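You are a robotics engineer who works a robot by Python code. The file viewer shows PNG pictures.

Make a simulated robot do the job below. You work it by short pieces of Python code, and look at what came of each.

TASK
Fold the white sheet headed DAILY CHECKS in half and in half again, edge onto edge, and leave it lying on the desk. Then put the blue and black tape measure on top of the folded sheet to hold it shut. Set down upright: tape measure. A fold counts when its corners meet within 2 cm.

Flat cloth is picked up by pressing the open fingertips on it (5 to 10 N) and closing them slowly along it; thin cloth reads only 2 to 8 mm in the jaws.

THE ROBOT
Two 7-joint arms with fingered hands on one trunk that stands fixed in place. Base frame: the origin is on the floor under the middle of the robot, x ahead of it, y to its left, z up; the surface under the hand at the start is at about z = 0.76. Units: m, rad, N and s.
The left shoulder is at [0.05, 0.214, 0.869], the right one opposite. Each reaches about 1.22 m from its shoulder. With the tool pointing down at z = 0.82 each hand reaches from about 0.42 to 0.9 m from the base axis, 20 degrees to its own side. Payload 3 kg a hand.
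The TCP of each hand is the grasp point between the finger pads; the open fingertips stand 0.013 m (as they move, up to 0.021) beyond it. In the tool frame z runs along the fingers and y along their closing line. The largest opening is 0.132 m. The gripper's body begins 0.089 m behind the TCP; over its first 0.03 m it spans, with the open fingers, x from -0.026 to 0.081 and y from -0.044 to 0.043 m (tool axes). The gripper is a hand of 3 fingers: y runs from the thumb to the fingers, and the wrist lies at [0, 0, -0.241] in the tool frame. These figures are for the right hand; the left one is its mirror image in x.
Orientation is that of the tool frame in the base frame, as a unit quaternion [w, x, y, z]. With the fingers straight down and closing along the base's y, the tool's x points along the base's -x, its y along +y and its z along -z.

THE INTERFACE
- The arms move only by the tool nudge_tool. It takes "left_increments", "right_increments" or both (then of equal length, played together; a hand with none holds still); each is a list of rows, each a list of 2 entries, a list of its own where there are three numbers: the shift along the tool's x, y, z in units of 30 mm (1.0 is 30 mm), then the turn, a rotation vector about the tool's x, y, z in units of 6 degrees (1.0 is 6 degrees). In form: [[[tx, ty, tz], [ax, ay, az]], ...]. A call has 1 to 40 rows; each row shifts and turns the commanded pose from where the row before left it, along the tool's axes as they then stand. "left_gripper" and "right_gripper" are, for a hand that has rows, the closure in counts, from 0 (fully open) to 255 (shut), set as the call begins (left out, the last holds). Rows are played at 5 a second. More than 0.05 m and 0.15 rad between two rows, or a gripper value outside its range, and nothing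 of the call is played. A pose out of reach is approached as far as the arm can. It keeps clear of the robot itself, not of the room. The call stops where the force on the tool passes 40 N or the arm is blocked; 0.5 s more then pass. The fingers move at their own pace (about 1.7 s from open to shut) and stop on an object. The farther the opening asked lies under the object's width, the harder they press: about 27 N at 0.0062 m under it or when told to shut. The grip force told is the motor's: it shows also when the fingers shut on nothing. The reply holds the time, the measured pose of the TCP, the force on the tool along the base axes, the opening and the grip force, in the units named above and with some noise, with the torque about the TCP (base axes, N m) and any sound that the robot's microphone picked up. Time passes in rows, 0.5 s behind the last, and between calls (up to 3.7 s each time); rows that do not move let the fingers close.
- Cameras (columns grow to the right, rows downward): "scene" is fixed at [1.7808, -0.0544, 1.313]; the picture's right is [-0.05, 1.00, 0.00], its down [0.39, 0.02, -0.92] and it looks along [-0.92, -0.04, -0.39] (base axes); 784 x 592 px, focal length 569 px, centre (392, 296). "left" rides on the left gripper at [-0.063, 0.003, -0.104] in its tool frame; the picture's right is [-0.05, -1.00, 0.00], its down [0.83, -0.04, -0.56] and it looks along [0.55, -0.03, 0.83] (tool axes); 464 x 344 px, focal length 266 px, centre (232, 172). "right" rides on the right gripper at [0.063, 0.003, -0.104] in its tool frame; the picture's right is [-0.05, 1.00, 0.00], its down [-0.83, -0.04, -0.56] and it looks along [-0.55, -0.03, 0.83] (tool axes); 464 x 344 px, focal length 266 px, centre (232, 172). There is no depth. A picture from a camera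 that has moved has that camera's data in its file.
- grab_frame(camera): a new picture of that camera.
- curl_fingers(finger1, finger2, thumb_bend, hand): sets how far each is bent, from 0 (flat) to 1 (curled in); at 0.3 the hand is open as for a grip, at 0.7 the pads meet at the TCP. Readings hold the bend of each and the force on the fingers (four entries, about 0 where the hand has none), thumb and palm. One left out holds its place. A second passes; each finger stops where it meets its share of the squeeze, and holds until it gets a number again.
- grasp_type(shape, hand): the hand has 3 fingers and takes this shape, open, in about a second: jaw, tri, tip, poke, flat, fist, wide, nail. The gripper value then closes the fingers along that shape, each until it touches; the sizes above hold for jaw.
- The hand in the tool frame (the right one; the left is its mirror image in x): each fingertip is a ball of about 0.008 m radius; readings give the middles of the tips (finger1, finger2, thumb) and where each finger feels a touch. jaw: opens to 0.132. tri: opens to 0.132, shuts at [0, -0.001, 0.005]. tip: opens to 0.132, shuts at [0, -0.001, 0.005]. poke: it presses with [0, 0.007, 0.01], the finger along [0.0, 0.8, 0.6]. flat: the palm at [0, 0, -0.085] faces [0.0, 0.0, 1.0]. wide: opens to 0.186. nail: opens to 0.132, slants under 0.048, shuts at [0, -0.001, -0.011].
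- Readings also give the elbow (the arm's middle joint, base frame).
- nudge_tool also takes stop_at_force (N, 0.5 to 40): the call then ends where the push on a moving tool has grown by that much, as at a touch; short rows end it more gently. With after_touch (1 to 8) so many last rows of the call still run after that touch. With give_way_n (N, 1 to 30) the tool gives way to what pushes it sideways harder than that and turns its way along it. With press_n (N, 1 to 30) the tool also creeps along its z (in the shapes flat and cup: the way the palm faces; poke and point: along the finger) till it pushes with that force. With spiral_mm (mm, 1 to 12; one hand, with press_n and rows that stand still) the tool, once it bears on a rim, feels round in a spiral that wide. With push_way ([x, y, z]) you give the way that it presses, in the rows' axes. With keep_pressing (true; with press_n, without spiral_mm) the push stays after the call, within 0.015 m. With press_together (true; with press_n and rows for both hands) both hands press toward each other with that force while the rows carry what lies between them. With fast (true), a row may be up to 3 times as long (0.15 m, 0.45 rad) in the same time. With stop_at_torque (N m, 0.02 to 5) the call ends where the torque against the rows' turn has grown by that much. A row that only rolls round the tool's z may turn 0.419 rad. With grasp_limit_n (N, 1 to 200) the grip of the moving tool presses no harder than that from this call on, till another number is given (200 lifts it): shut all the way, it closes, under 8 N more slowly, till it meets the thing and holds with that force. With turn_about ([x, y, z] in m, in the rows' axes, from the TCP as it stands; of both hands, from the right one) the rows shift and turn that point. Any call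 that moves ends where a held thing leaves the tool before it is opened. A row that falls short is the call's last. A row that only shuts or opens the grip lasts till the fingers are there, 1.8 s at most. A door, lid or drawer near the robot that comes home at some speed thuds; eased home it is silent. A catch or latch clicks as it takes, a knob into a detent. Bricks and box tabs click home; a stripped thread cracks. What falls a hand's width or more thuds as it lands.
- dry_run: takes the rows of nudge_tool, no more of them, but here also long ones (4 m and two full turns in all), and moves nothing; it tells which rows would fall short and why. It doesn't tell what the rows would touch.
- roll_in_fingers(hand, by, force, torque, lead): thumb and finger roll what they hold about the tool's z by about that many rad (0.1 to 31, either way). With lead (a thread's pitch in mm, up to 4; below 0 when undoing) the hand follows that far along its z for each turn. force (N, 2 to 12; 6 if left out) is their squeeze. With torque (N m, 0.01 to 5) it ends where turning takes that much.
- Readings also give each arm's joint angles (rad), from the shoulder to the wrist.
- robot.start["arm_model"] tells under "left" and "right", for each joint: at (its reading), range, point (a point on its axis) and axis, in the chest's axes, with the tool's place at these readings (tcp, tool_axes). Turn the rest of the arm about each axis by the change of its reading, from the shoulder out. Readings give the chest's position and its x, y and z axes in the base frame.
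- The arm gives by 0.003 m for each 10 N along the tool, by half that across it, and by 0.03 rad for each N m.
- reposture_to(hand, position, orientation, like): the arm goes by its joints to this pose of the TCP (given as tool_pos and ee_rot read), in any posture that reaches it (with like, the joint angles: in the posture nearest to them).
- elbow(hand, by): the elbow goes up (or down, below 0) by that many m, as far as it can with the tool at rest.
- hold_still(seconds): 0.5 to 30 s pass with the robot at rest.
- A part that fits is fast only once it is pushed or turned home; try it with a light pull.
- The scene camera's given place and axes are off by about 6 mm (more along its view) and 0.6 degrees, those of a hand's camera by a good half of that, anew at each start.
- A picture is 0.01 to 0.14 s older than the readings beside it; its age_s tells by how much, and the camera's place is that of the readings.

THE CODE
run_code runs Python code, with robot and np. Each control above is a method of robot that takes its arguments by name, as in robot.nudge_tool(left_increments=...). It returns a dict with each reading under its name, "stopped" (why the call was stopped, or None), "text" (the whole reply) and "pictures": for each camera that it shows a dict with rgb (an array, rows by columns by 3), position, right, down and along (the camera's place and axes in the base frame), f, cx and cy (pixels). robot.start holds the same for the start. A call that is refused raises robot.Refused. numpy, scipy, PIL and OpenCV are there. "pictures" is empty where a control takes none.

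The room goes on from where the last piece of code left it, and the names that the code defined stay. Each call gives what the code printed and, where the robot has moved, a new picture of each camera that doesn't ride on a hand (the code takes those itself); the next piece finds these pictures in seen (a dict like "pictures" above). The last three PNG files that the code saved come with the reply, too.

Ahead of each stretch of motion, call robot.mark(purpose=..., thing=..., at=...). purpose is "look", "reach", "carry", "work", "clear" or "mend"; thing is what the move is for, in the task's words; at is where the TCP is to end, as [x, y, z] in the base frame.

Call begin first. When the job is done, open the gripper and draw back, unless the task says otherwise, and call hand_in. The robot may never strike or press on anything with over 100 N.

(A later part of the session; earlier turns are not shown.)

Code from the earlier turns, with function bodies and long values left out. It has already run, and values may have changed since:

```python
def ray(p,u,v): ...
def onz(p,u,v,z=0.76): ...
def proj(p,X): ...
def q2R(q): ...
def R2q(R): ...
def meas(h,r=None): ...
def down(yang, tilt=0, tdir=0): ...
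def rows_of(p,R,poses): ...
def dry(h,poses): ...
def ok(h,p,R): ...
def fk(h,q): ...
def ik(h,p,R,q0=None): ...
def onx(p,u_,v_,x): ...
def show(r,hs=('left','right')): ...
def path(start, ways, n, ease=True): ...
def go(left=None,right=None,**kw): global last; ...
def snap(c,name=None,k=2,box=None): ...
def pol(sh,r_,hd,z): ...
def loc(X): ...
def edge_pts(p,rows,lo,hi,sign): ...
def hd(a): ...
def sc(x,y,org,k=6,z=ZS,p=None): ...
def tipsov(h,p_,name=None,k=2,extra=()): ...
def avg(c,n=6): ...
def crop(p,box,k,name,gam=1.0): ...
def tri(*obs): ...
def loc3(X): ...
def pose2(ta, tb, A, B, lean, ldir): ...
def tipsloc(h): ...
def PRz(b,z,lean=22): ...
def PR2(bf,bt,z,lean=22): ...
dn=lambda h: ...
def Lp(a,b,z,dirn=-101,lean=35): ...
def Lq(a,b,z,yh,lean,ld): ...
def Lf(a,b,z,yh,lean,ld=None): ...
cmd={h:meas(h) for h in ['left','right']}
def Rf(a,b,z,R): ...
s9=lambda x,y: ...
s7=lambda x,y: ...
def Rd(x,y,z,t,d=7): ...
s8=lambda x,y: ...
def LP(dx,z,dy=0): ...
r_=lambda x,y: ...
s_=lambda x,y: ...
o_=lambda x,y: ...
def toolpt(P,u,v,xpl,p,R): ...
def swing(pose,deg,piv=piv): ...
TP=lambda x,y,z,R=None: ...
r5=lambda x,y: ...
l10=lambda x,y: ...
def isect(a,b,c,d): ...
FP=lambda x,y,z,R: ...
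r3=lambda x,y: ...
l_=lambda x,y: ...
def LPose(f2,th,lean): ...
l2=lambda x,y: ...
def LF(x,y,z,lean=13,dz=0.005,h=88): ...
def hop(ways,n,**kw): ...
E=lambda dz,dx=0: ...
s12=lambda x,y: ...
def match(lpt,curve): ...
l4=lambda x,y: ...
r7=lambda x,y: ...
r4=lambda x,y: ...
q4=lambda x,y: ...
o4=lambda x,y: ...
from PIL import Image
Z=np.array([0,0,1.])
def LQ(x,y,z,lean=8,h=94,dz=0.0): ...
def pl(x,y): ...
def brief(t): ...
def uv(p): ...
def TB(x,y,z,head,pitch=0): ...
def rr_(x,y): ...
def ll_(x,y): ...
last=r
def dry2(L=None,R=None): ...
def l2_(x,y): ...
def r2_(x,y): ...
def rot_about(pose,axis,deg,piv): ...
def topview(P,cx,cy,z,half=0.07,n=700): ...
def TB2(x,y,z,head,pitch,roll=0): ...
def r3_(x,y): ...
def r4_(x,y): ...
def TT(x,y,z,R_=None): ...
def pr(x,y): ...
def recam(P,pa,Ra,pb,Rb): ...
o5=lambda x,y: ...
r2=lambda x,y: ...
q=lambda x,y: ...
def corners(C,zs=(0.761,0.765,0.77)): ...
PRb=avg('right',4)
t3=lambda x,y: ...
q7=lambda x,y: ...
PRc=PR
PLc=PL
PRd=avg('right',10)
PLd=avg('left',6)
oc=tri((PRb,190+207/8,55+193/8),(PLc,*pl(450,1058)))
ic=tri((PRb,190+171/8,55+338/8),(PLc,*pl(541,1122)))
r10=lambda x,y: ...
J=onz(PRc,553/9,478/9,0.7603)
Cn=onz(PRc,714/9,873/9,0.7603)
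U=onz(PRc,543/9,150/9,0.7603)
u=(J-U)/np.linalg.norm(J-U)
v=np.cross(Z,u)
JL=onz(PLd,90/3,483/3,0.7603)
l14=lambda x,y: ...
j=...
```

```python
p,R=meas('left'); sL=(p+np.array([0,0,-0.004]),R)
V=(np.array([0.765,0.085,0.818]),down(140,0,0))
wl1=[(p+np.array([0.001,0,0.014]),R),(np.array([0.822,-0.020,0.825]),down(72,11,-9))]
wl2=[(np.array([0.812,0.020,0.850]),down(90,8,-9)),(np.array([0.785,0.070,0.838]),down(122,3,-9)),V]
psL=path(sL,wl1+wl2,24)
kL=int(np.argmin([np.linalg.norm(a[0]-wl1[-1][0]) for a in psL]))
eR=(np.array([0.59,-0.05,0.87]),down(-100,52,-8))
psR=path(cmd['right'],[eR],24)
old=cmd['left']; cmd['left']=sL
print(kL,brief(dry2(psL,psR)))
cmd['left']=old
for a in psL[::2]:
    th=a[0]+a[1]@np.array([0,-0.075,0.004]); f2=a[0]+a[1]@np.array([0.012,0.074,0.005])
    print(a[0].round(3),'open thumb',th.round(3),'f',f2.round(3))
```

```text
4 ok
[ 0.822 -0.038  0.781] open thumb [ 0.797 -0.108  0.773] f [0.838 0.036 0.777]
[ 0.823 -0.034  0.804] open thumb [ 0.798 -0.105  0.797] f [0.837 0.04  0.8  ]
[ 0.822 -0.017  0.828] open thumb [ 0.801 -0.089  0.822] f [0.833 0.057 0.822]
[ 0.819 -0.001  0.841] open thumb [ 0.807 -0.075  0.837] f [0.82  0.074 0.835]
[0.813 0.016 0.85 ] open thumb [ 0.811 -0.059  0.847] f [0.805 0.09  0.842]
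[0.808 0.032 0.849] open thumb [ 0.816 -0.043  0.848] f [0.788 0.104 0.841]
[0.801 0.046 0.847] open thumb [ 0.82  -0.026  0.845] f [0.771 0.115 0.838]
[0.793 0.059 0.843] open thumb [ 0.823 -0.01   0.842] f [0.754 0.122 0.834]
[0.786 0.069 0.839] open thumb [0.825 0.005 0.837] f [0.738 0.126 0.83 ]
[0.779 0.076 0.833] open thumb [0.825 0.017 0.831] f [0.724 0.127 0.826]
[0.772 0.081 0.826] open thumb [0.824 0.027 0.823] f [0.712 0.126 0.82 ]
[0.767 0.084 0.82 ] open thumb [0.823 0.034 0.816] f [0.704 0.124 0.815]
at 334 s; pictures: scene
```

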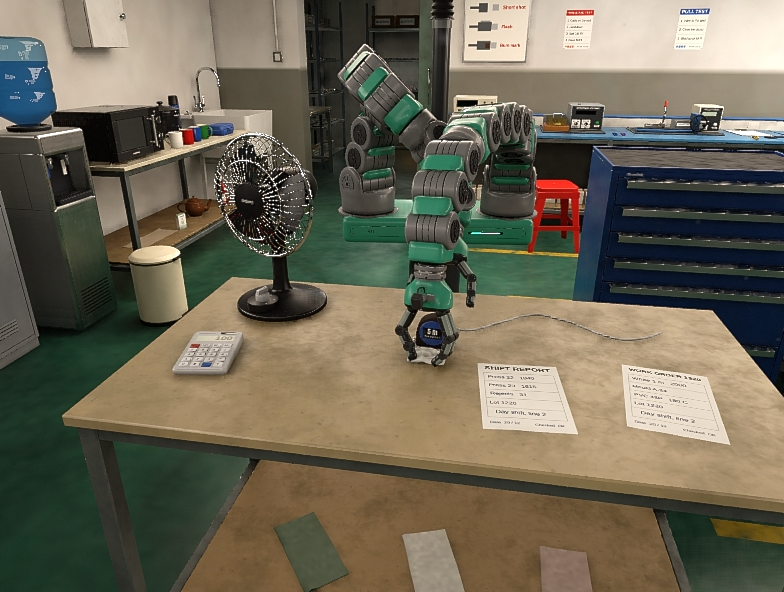

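```python
cmd['left']=sL
robot.mark(purpose='clear',thing='sheet DAILY CHECKS',at=[float(x) for x in V[0]])
hop(wl1,8)
if not last['stopped']:
    psL=path(cmd['left'],wl2,17); psR=path(cmd['right'],[eR],17)
    t=brief(dry2(psL,psR)); print(t)
    if t=='ok': go(left=psL,right=psR,left_gripper=0,right_gripper=0)
PL=avg('left',10); PR=avg('right',8); PS=avg('scene',6)
crop(PL,(0,0,464,344),3,'l',0.8); crop(PR,(0,0,464,344),3,'r',0.8); crop(PS,(385,290,485,380),12,'s',0.7)
```

```text
t 335.4 stopped None
left pos [0.8231, -0.0202, 0.8226] F [-0.6, -0.2, -0.4] T [0.02, 0.02, -0.02] w 0.034 g 0.0 ff [0.0, 0.1, 0.0, 0.0, 0.1, 0.0]
  tips [[0.8429, -0.0004, 0.8207], [0.8214, 0.007, 0.8162], [0.8161, -0.0451, 0.8187]] bend [0.6, 0.6, 0.59]
ok
t 339.4 stopped None
left pos [0.7645, 0.0861, 0.8138] F [0.1, -0.4, -0.1] T [-0.03, -0.01, 0.01] w 0.1321 g 0.1 ff [0.0, 0.0, 0.0, 0.1, 0.0, 0.0]
  tips [[0.7151, 0.143, 0.8076], [0.6999, 0.1246, 0.8067], [0.8229, 0.0371, 0.8098]] bend [0.29, 0.3, 0.28]
right pos [0.5929, -0.0495, 0.8707] F [1.1, 0.0, -0.4] T [-0.01, 0.03, 0.01] w 0.132 g 0.1 ff [0.0, 0.0, 0.0, 0.0, 0.0, 0.1]
  tips [[0.5931, -0.1245, 0.8749], [0.5782, -0.1218, 0.8558], [0.6082, 0.0245, 0.8704]] bend [0.3, 0.3, 0.3]
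at 339 s; pictures: scene, l.png, r.png, s.png
```

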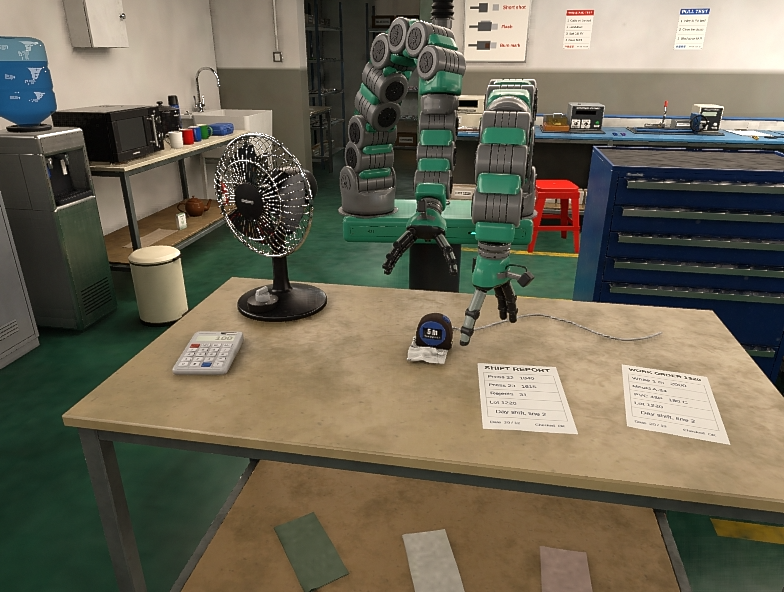

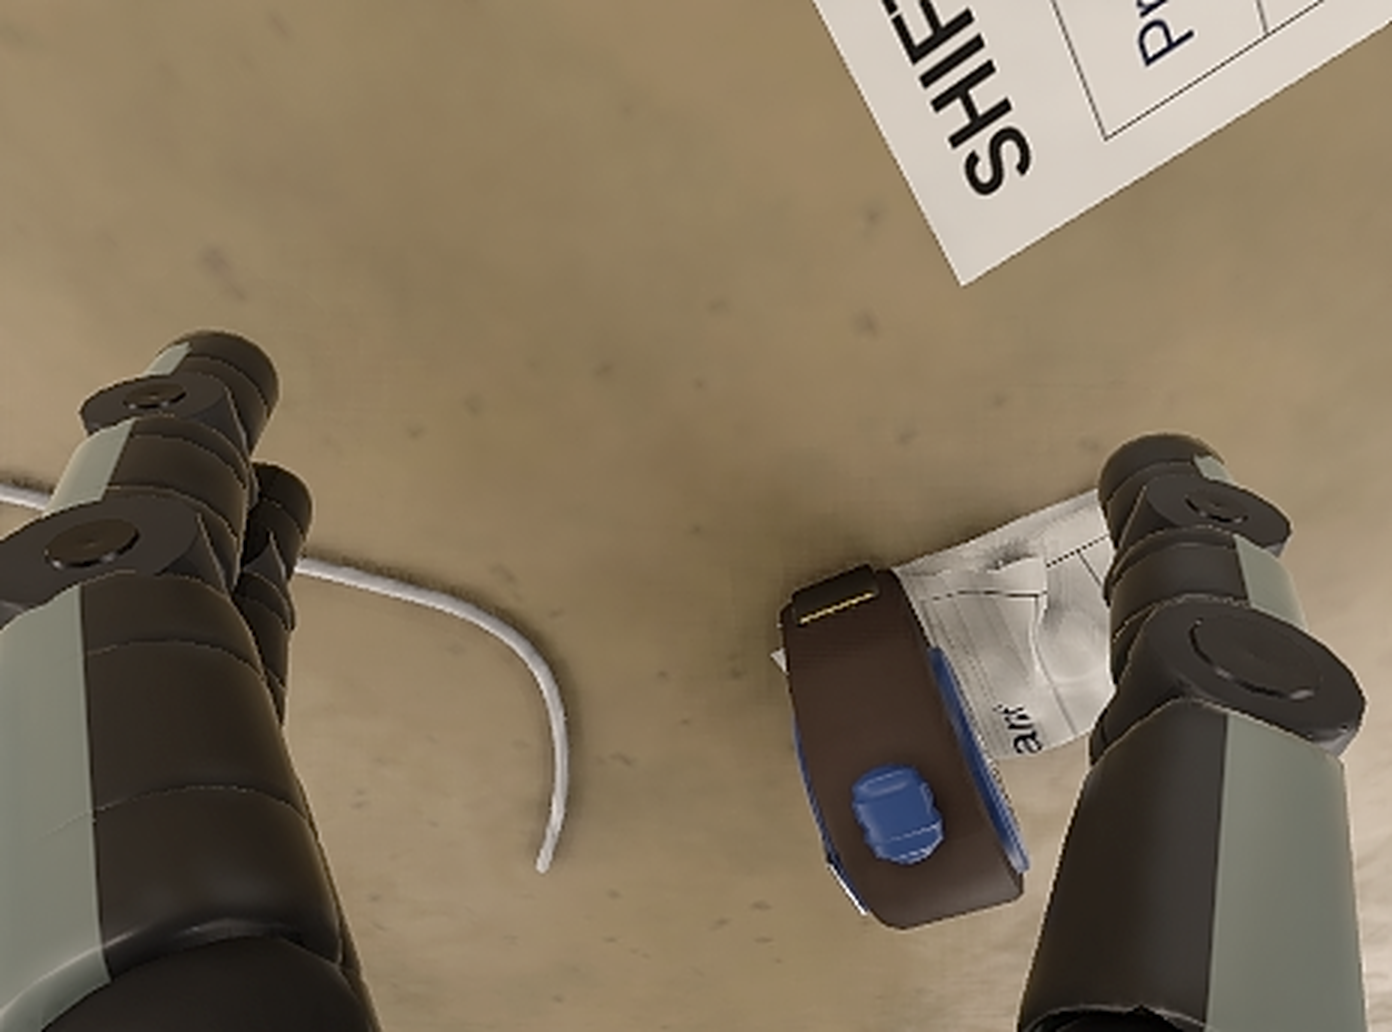

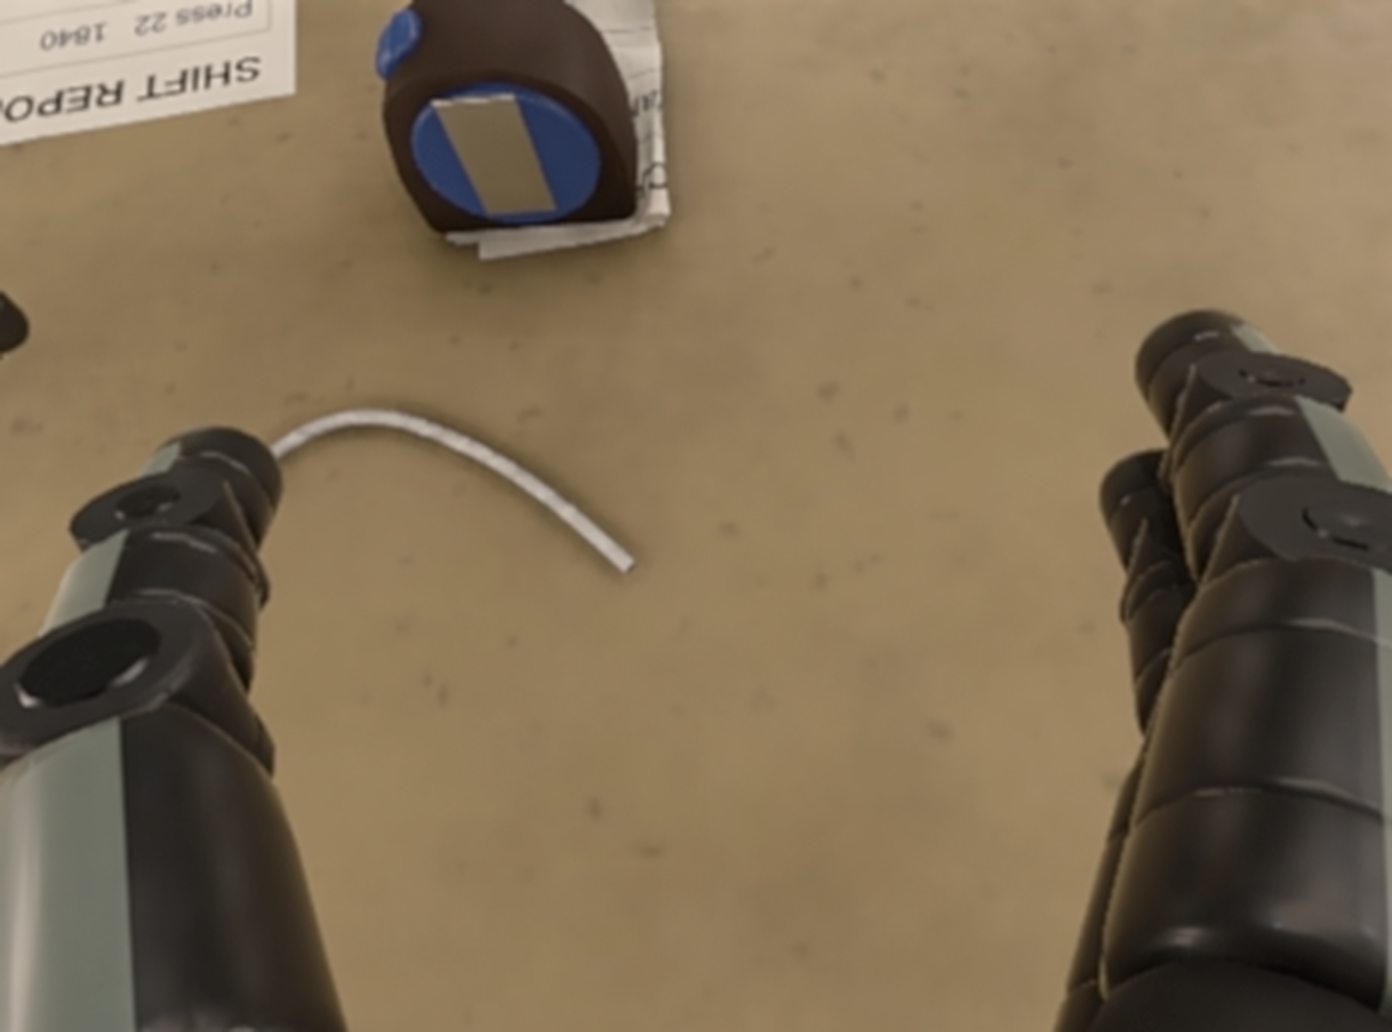

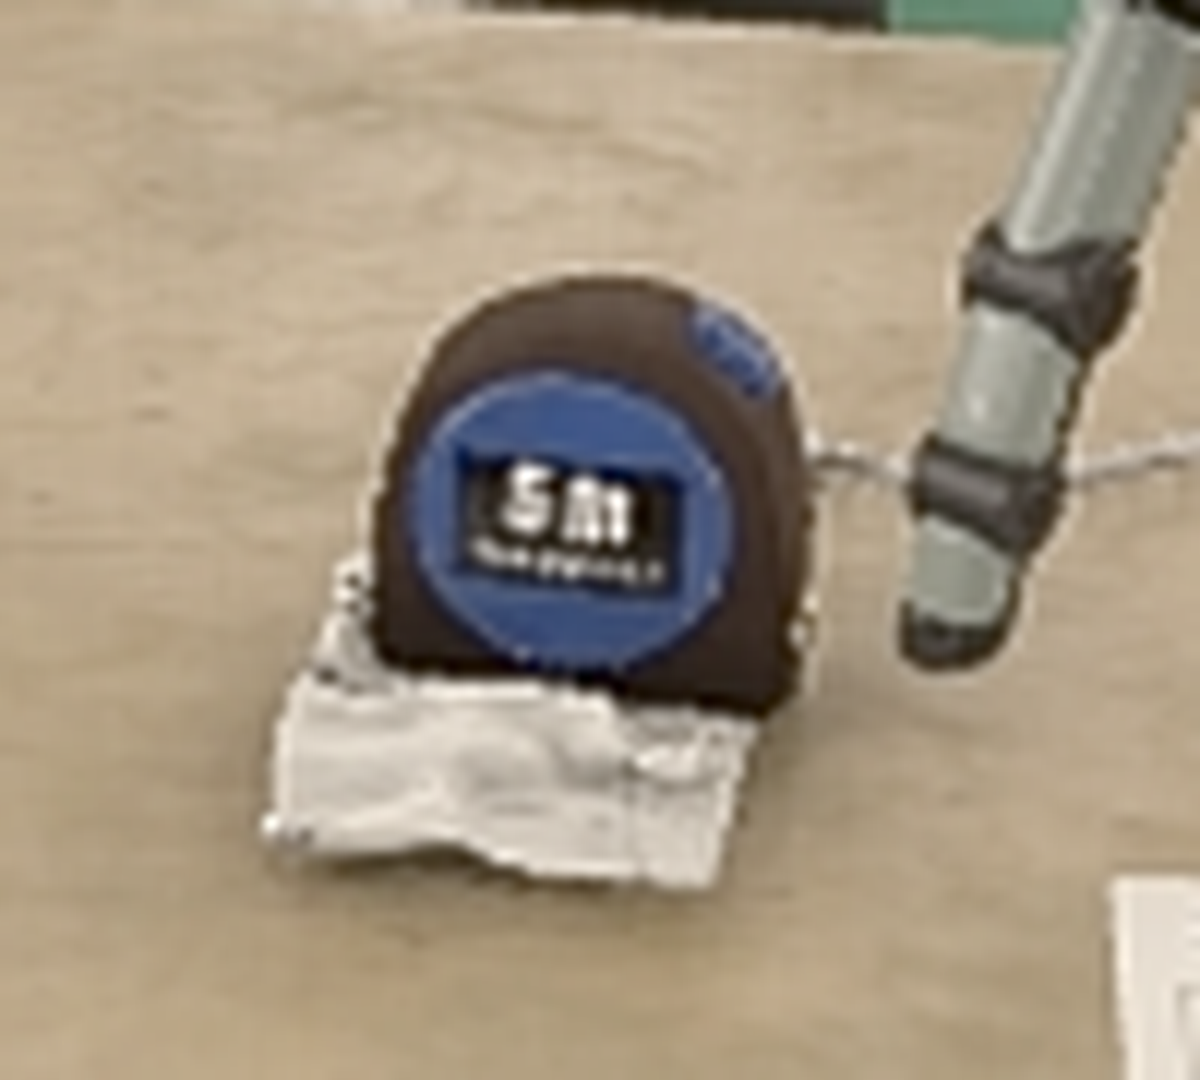

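```python
PLe=avg('left',16); PRe=avg('right',12)
crop(PLe,(245,155,375,265),10,'l',0.8)
crop(PRe,(135,50,235,95),13,'r',0.7)
```

```text
at 339 s; pictures: l.png, r.png
```

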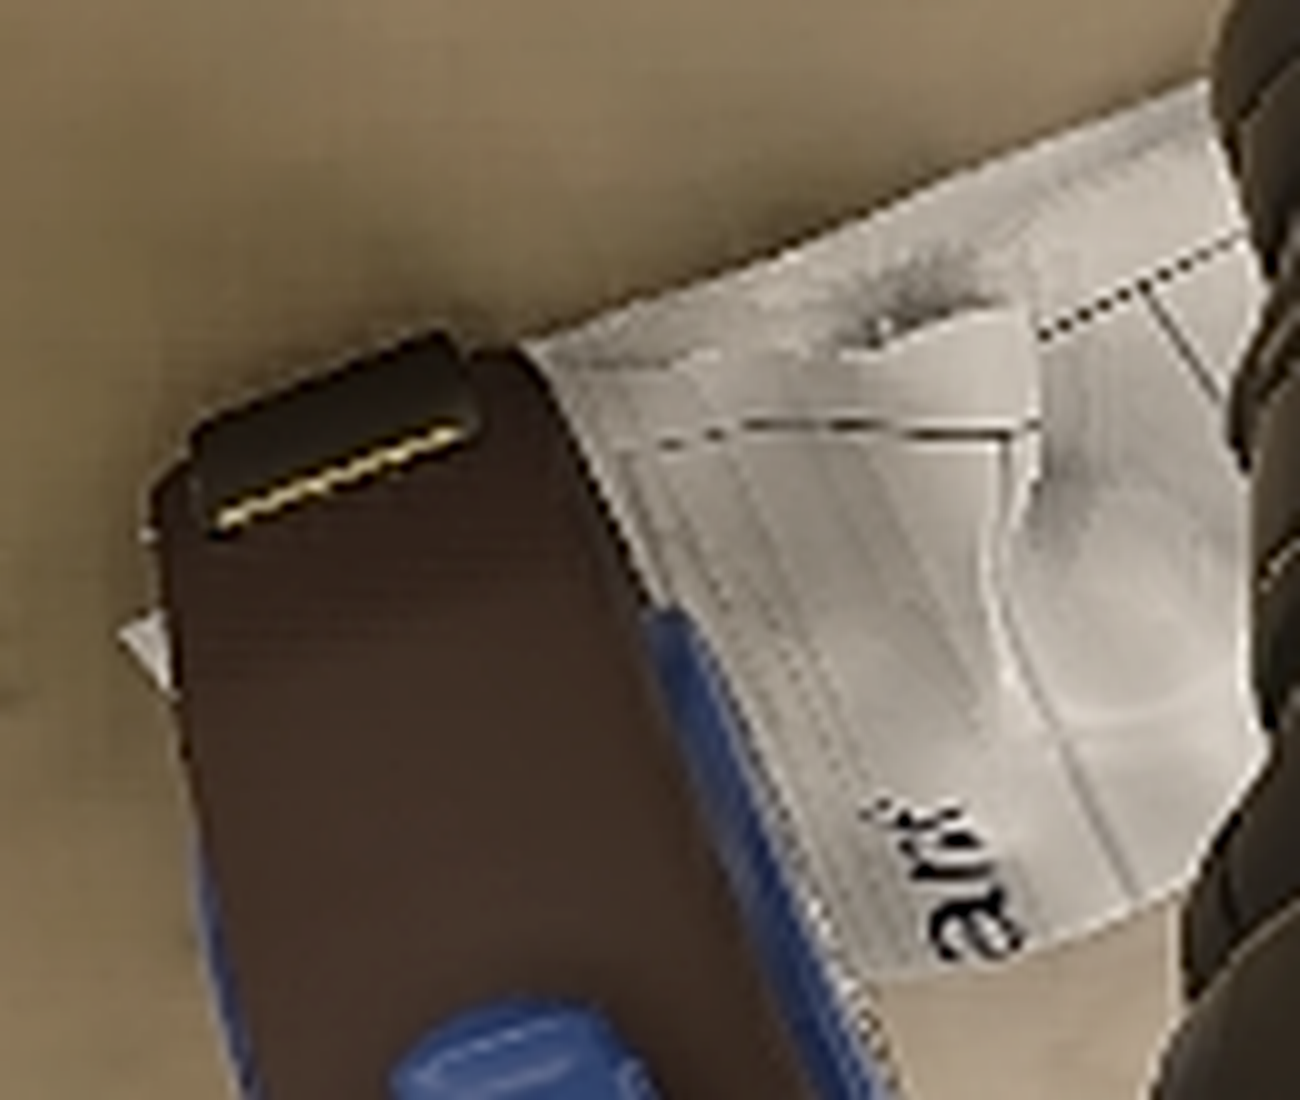

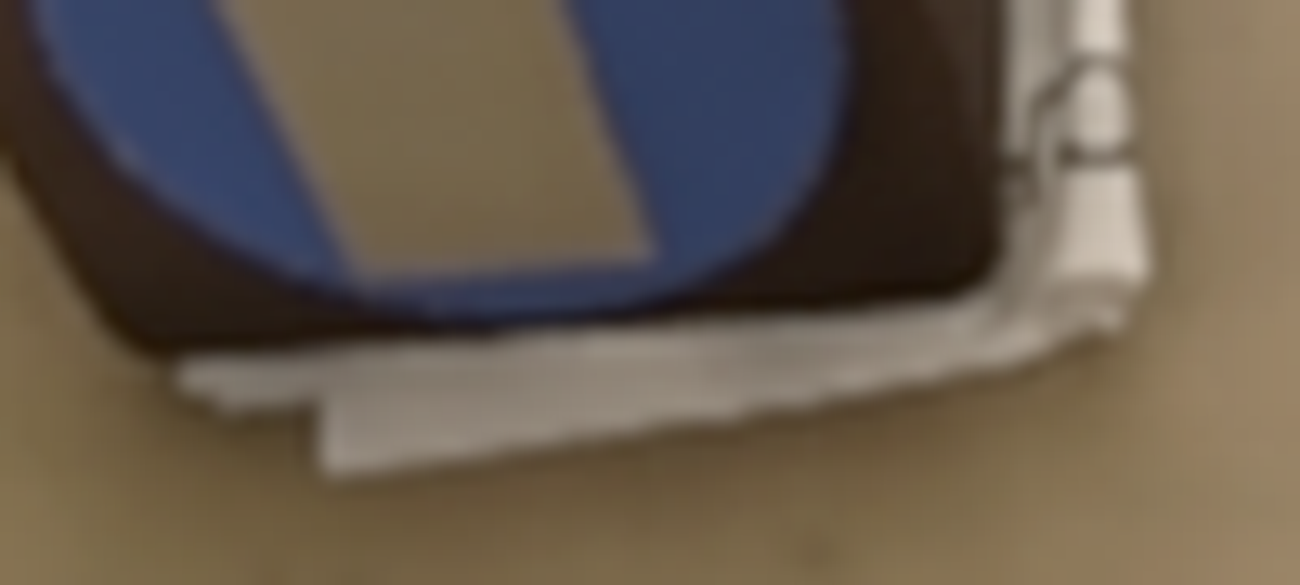

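```python
l10=lambda x,y:(245+x/10,155+y/10)
J=onz(PLe,1105/3,139/3,0.7603); Cn=onz(PLe,962/3,287/3,0.7603); U=onz(PLe,1267/3,35/3,0.7603)
u=(J-U)/np.linalg.norm(J-U); v=np.cross(Z,u); L_=(Cn-J)@u; m_=abs((Cn-J)@v); print('L,m',L_,m_,'SR junction',J.round(4))
print('junction tri (left, two views)',tri((PLe,*l10(622,455)),(PLd,*l14(542,652))))
inner=onz(PLe,*l10(117,628),0.761); leaf=onz(PLe,*l10(140,535),0.761); print('inner',inner.round(4),'leaf',leaf.round(4))
for z in (0.761,0.7625,0.764):
    j=onz(PLe,*l10(622,455),z); h2=onz(PLe,*l10(865,1000),z); hh=np.degrees(np.arctan2(*(j-h2)[1::-1]))
    out=[]
    for h in (hh,76.8,74,80):
        oc=j+L_*hd(h+90)+m_*hd(h); oc[2]=0.762
        out.append((round(h,1),oc[:2].round(4).tolist(),round(1000*np.linalg.norm(oc-inner),1)))
    print(z,j.round(4),out)
r13=lambda x,y:(135+x/13,50+y/13)
for k,v_ in {'inner':(323,478),'leaf':(222,412),'foot':(176,385),'flap crease':(1148,275),'foot crease':(1122,325)}.items(): print(k,[onz(PRe,*r13(*v_),z).round(4).tolist() for z in (0.761,0.768)])
```

```text
L,m 0.032508620096272096 0.010037980444752874 SR junction [0.8473 0.0733 0.7603]
junction tri (left, two views) (array([ 0.7683, -0.005 ,  0.7589]), [array([-0.6,  1.1]), array([-0.9, -1.4])])
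inner [0.729  0.0062 0.761 ] leaf [0.7359 0.0132 0.761 ]
0.761 [ 0.7696 -0.0024  0.761 ] [(np.float64(79.6), [0.7394, 0.0134], np.float64(12.7)), (76.8, [0.7403, 0.0148], np.float64(14.2)), (74, [0.7411, 0.0162], np.float64(15.8)), (80, [0.7393, 0.0132], np.float64(12.5))]
0.7625 [ 0.7699 -0.001   0.7625] [(np.float64(79.6), [0.7398, 0.0147], np.float64(13.8)), (76.8, [0.7406, 0.0162], np.float64(15.3)), (74, [0.7414, 0.0176], np.float64(16.9)), (80, [0.7396, 0.0145], np.float64(13.6))]
0.764 [0.7702 0.0003 0.764 ] [(np.float64(79.6), [0.7401, 0.016], np.float64(14.9)), (76.8, [0.7409, 0.0175], np.float64(16.4)), (74, [0.7417, 0.0189], np.float64(18.1)), (80, [0.7399, 0.0158], np.float64(14.6))]
inner [[0.7277, 0.0057, 0.761], [0.7221, 0.004, 0.768]]
leaf [[0.7357, 0.0128, 0.761], [0.7299, 0.0109, 0.768]]
foot [[0.7391, 0.0162, 0.761], [0.7332, 0.0142, 0.768]]
flap crease [[0.7304, -0.0599, 0.761], [0.7247, -0.0595, 0.768]]
foot crease [[0.7263, -0.0571, 0.761], [0.7208, -0.0568, 0.768]]
at 339 s; pictures: none, as the robot has not moved
```

```python
cmd['left']=meas('left')
E=(np.array([0.66,0.22,0.92]),down(110,5,10))
ps=path(cmd['left'],[(np.array([0.748,0.115,0.865]),down(132,1,10)),E],13)
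t=brief(dry('left',ps)); print(t)
robot.mark(purpose='clear',thing='sheet DAILY CHECKS',at=[float(x) for x in E[0]])
if t=='ok': go(left=ps)
r=robot.hold_still(seconds=3); print(r['t'])
PRf=avg('right',12); PSf=avg('scene',8)
crop(PRf,(135,50,235,95),13,'r',0.7); crop(PSf,(385,290,485,380),12,'s',0.7)
d=np.abs(PRf['rgb'][0:95,120:235].astype(int)-PRe['rgb'][0:95,120:235].astype(int)).mean(); print('change in right picture',d)
s0=robot.start['pictures']['scene']['rgb']
Image.fromarray(np.vstack([s0[120:480],PSf['rgb'][120:480]])).resize((1176,1080),Image.LANCZOS).save('cmp.png')
```

```text
ok
t 342.5 stopped None
left pos [0.6593, 0.2195, 0.9186] F [-0.7, 0.6, 0.6] T [0.01, -0.01, 0.01] w 0.1321 g 0.1 ff [0.0, 0.0, 0.1, 0.0, 0.1, 0.0]
  tips [[0.6452, 0.2935, 0.9126], [0.623, 0.2851, 0.9097], [0.686, 0.1481, 0.9155]] bend [0.29, 0.3, 0.28]
345.5
change in right picture 5.870083905415713
at 346 s; pictures: scene, r.png, s.png, cmp.png
```

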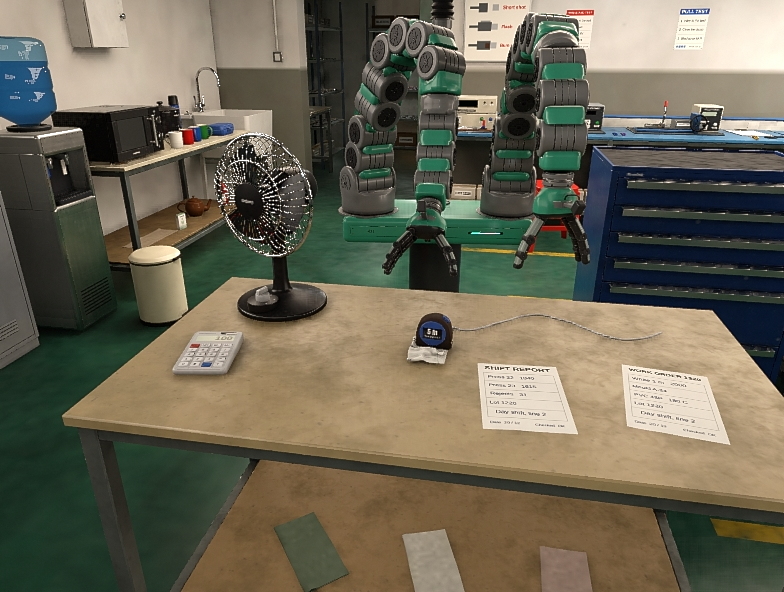

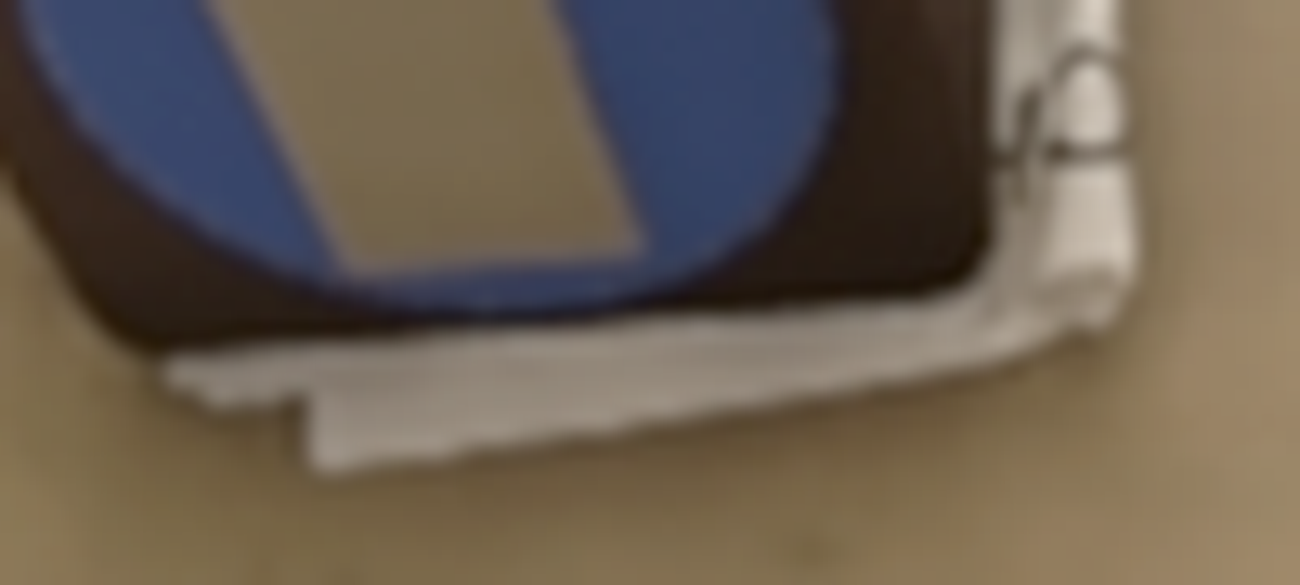

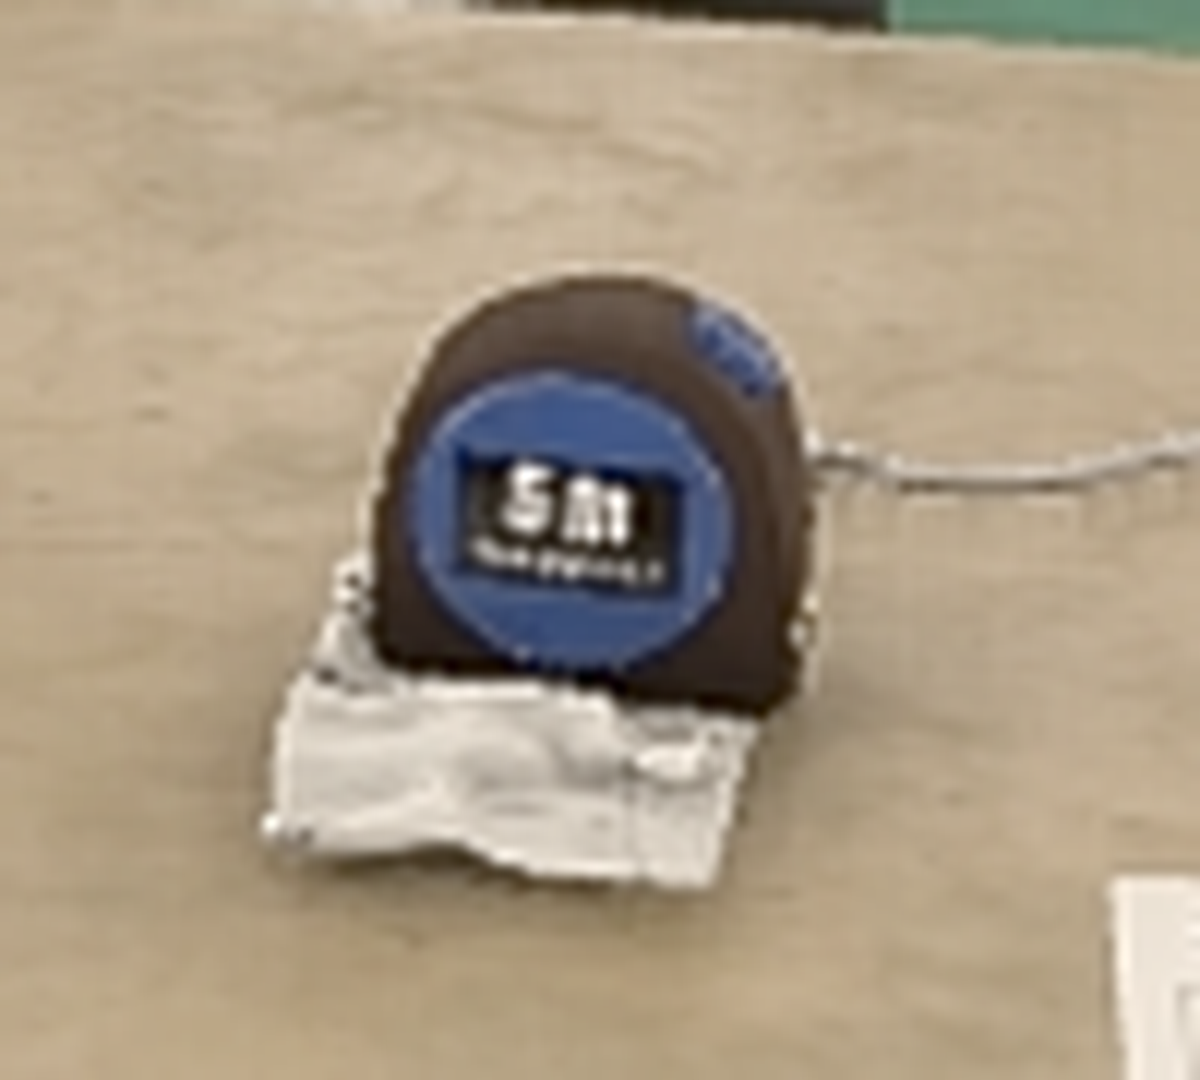

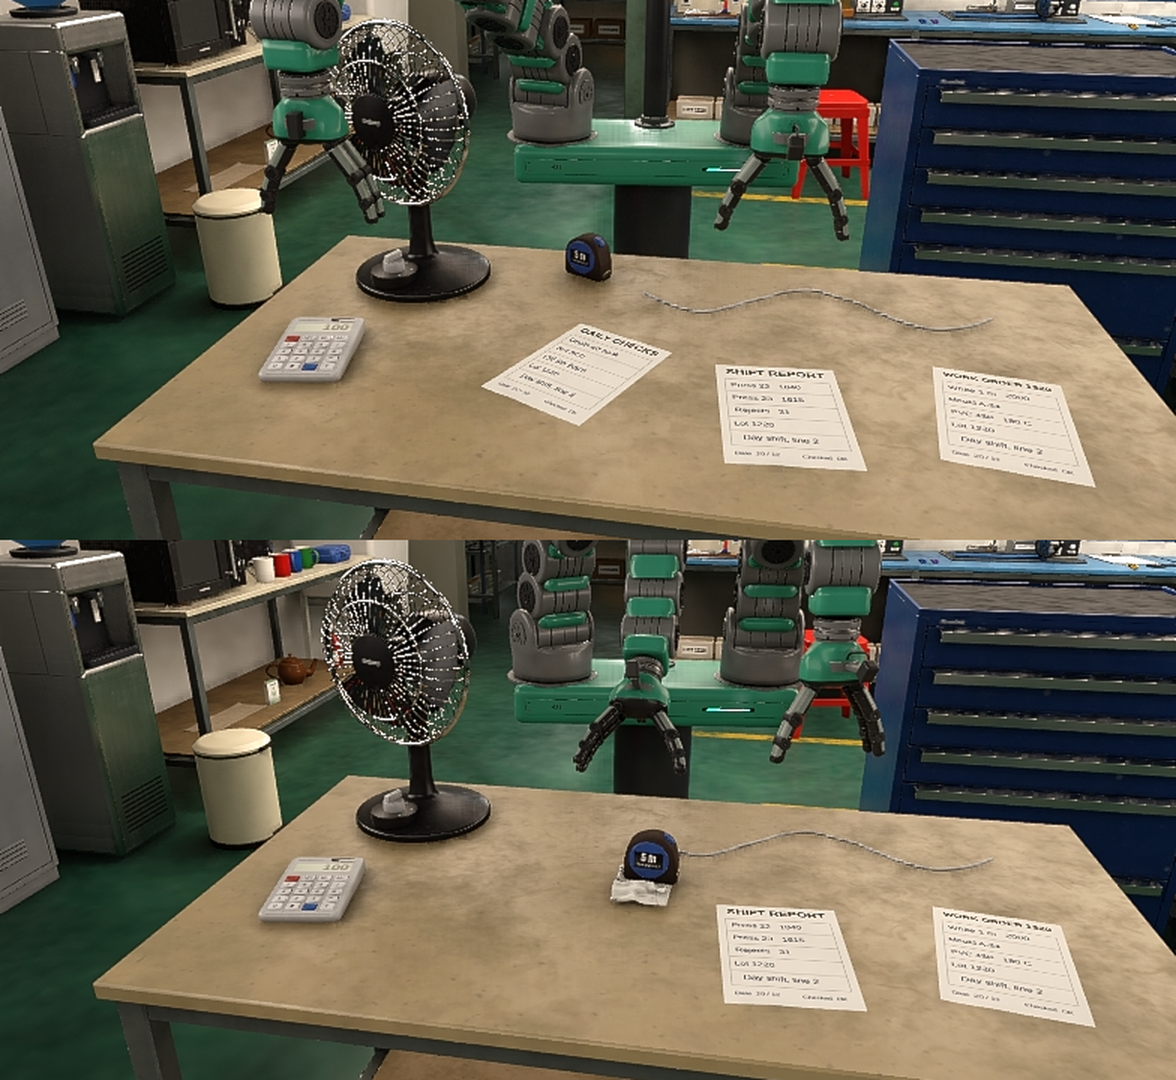

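Request:
hand_in()

```text
Handed in.
```

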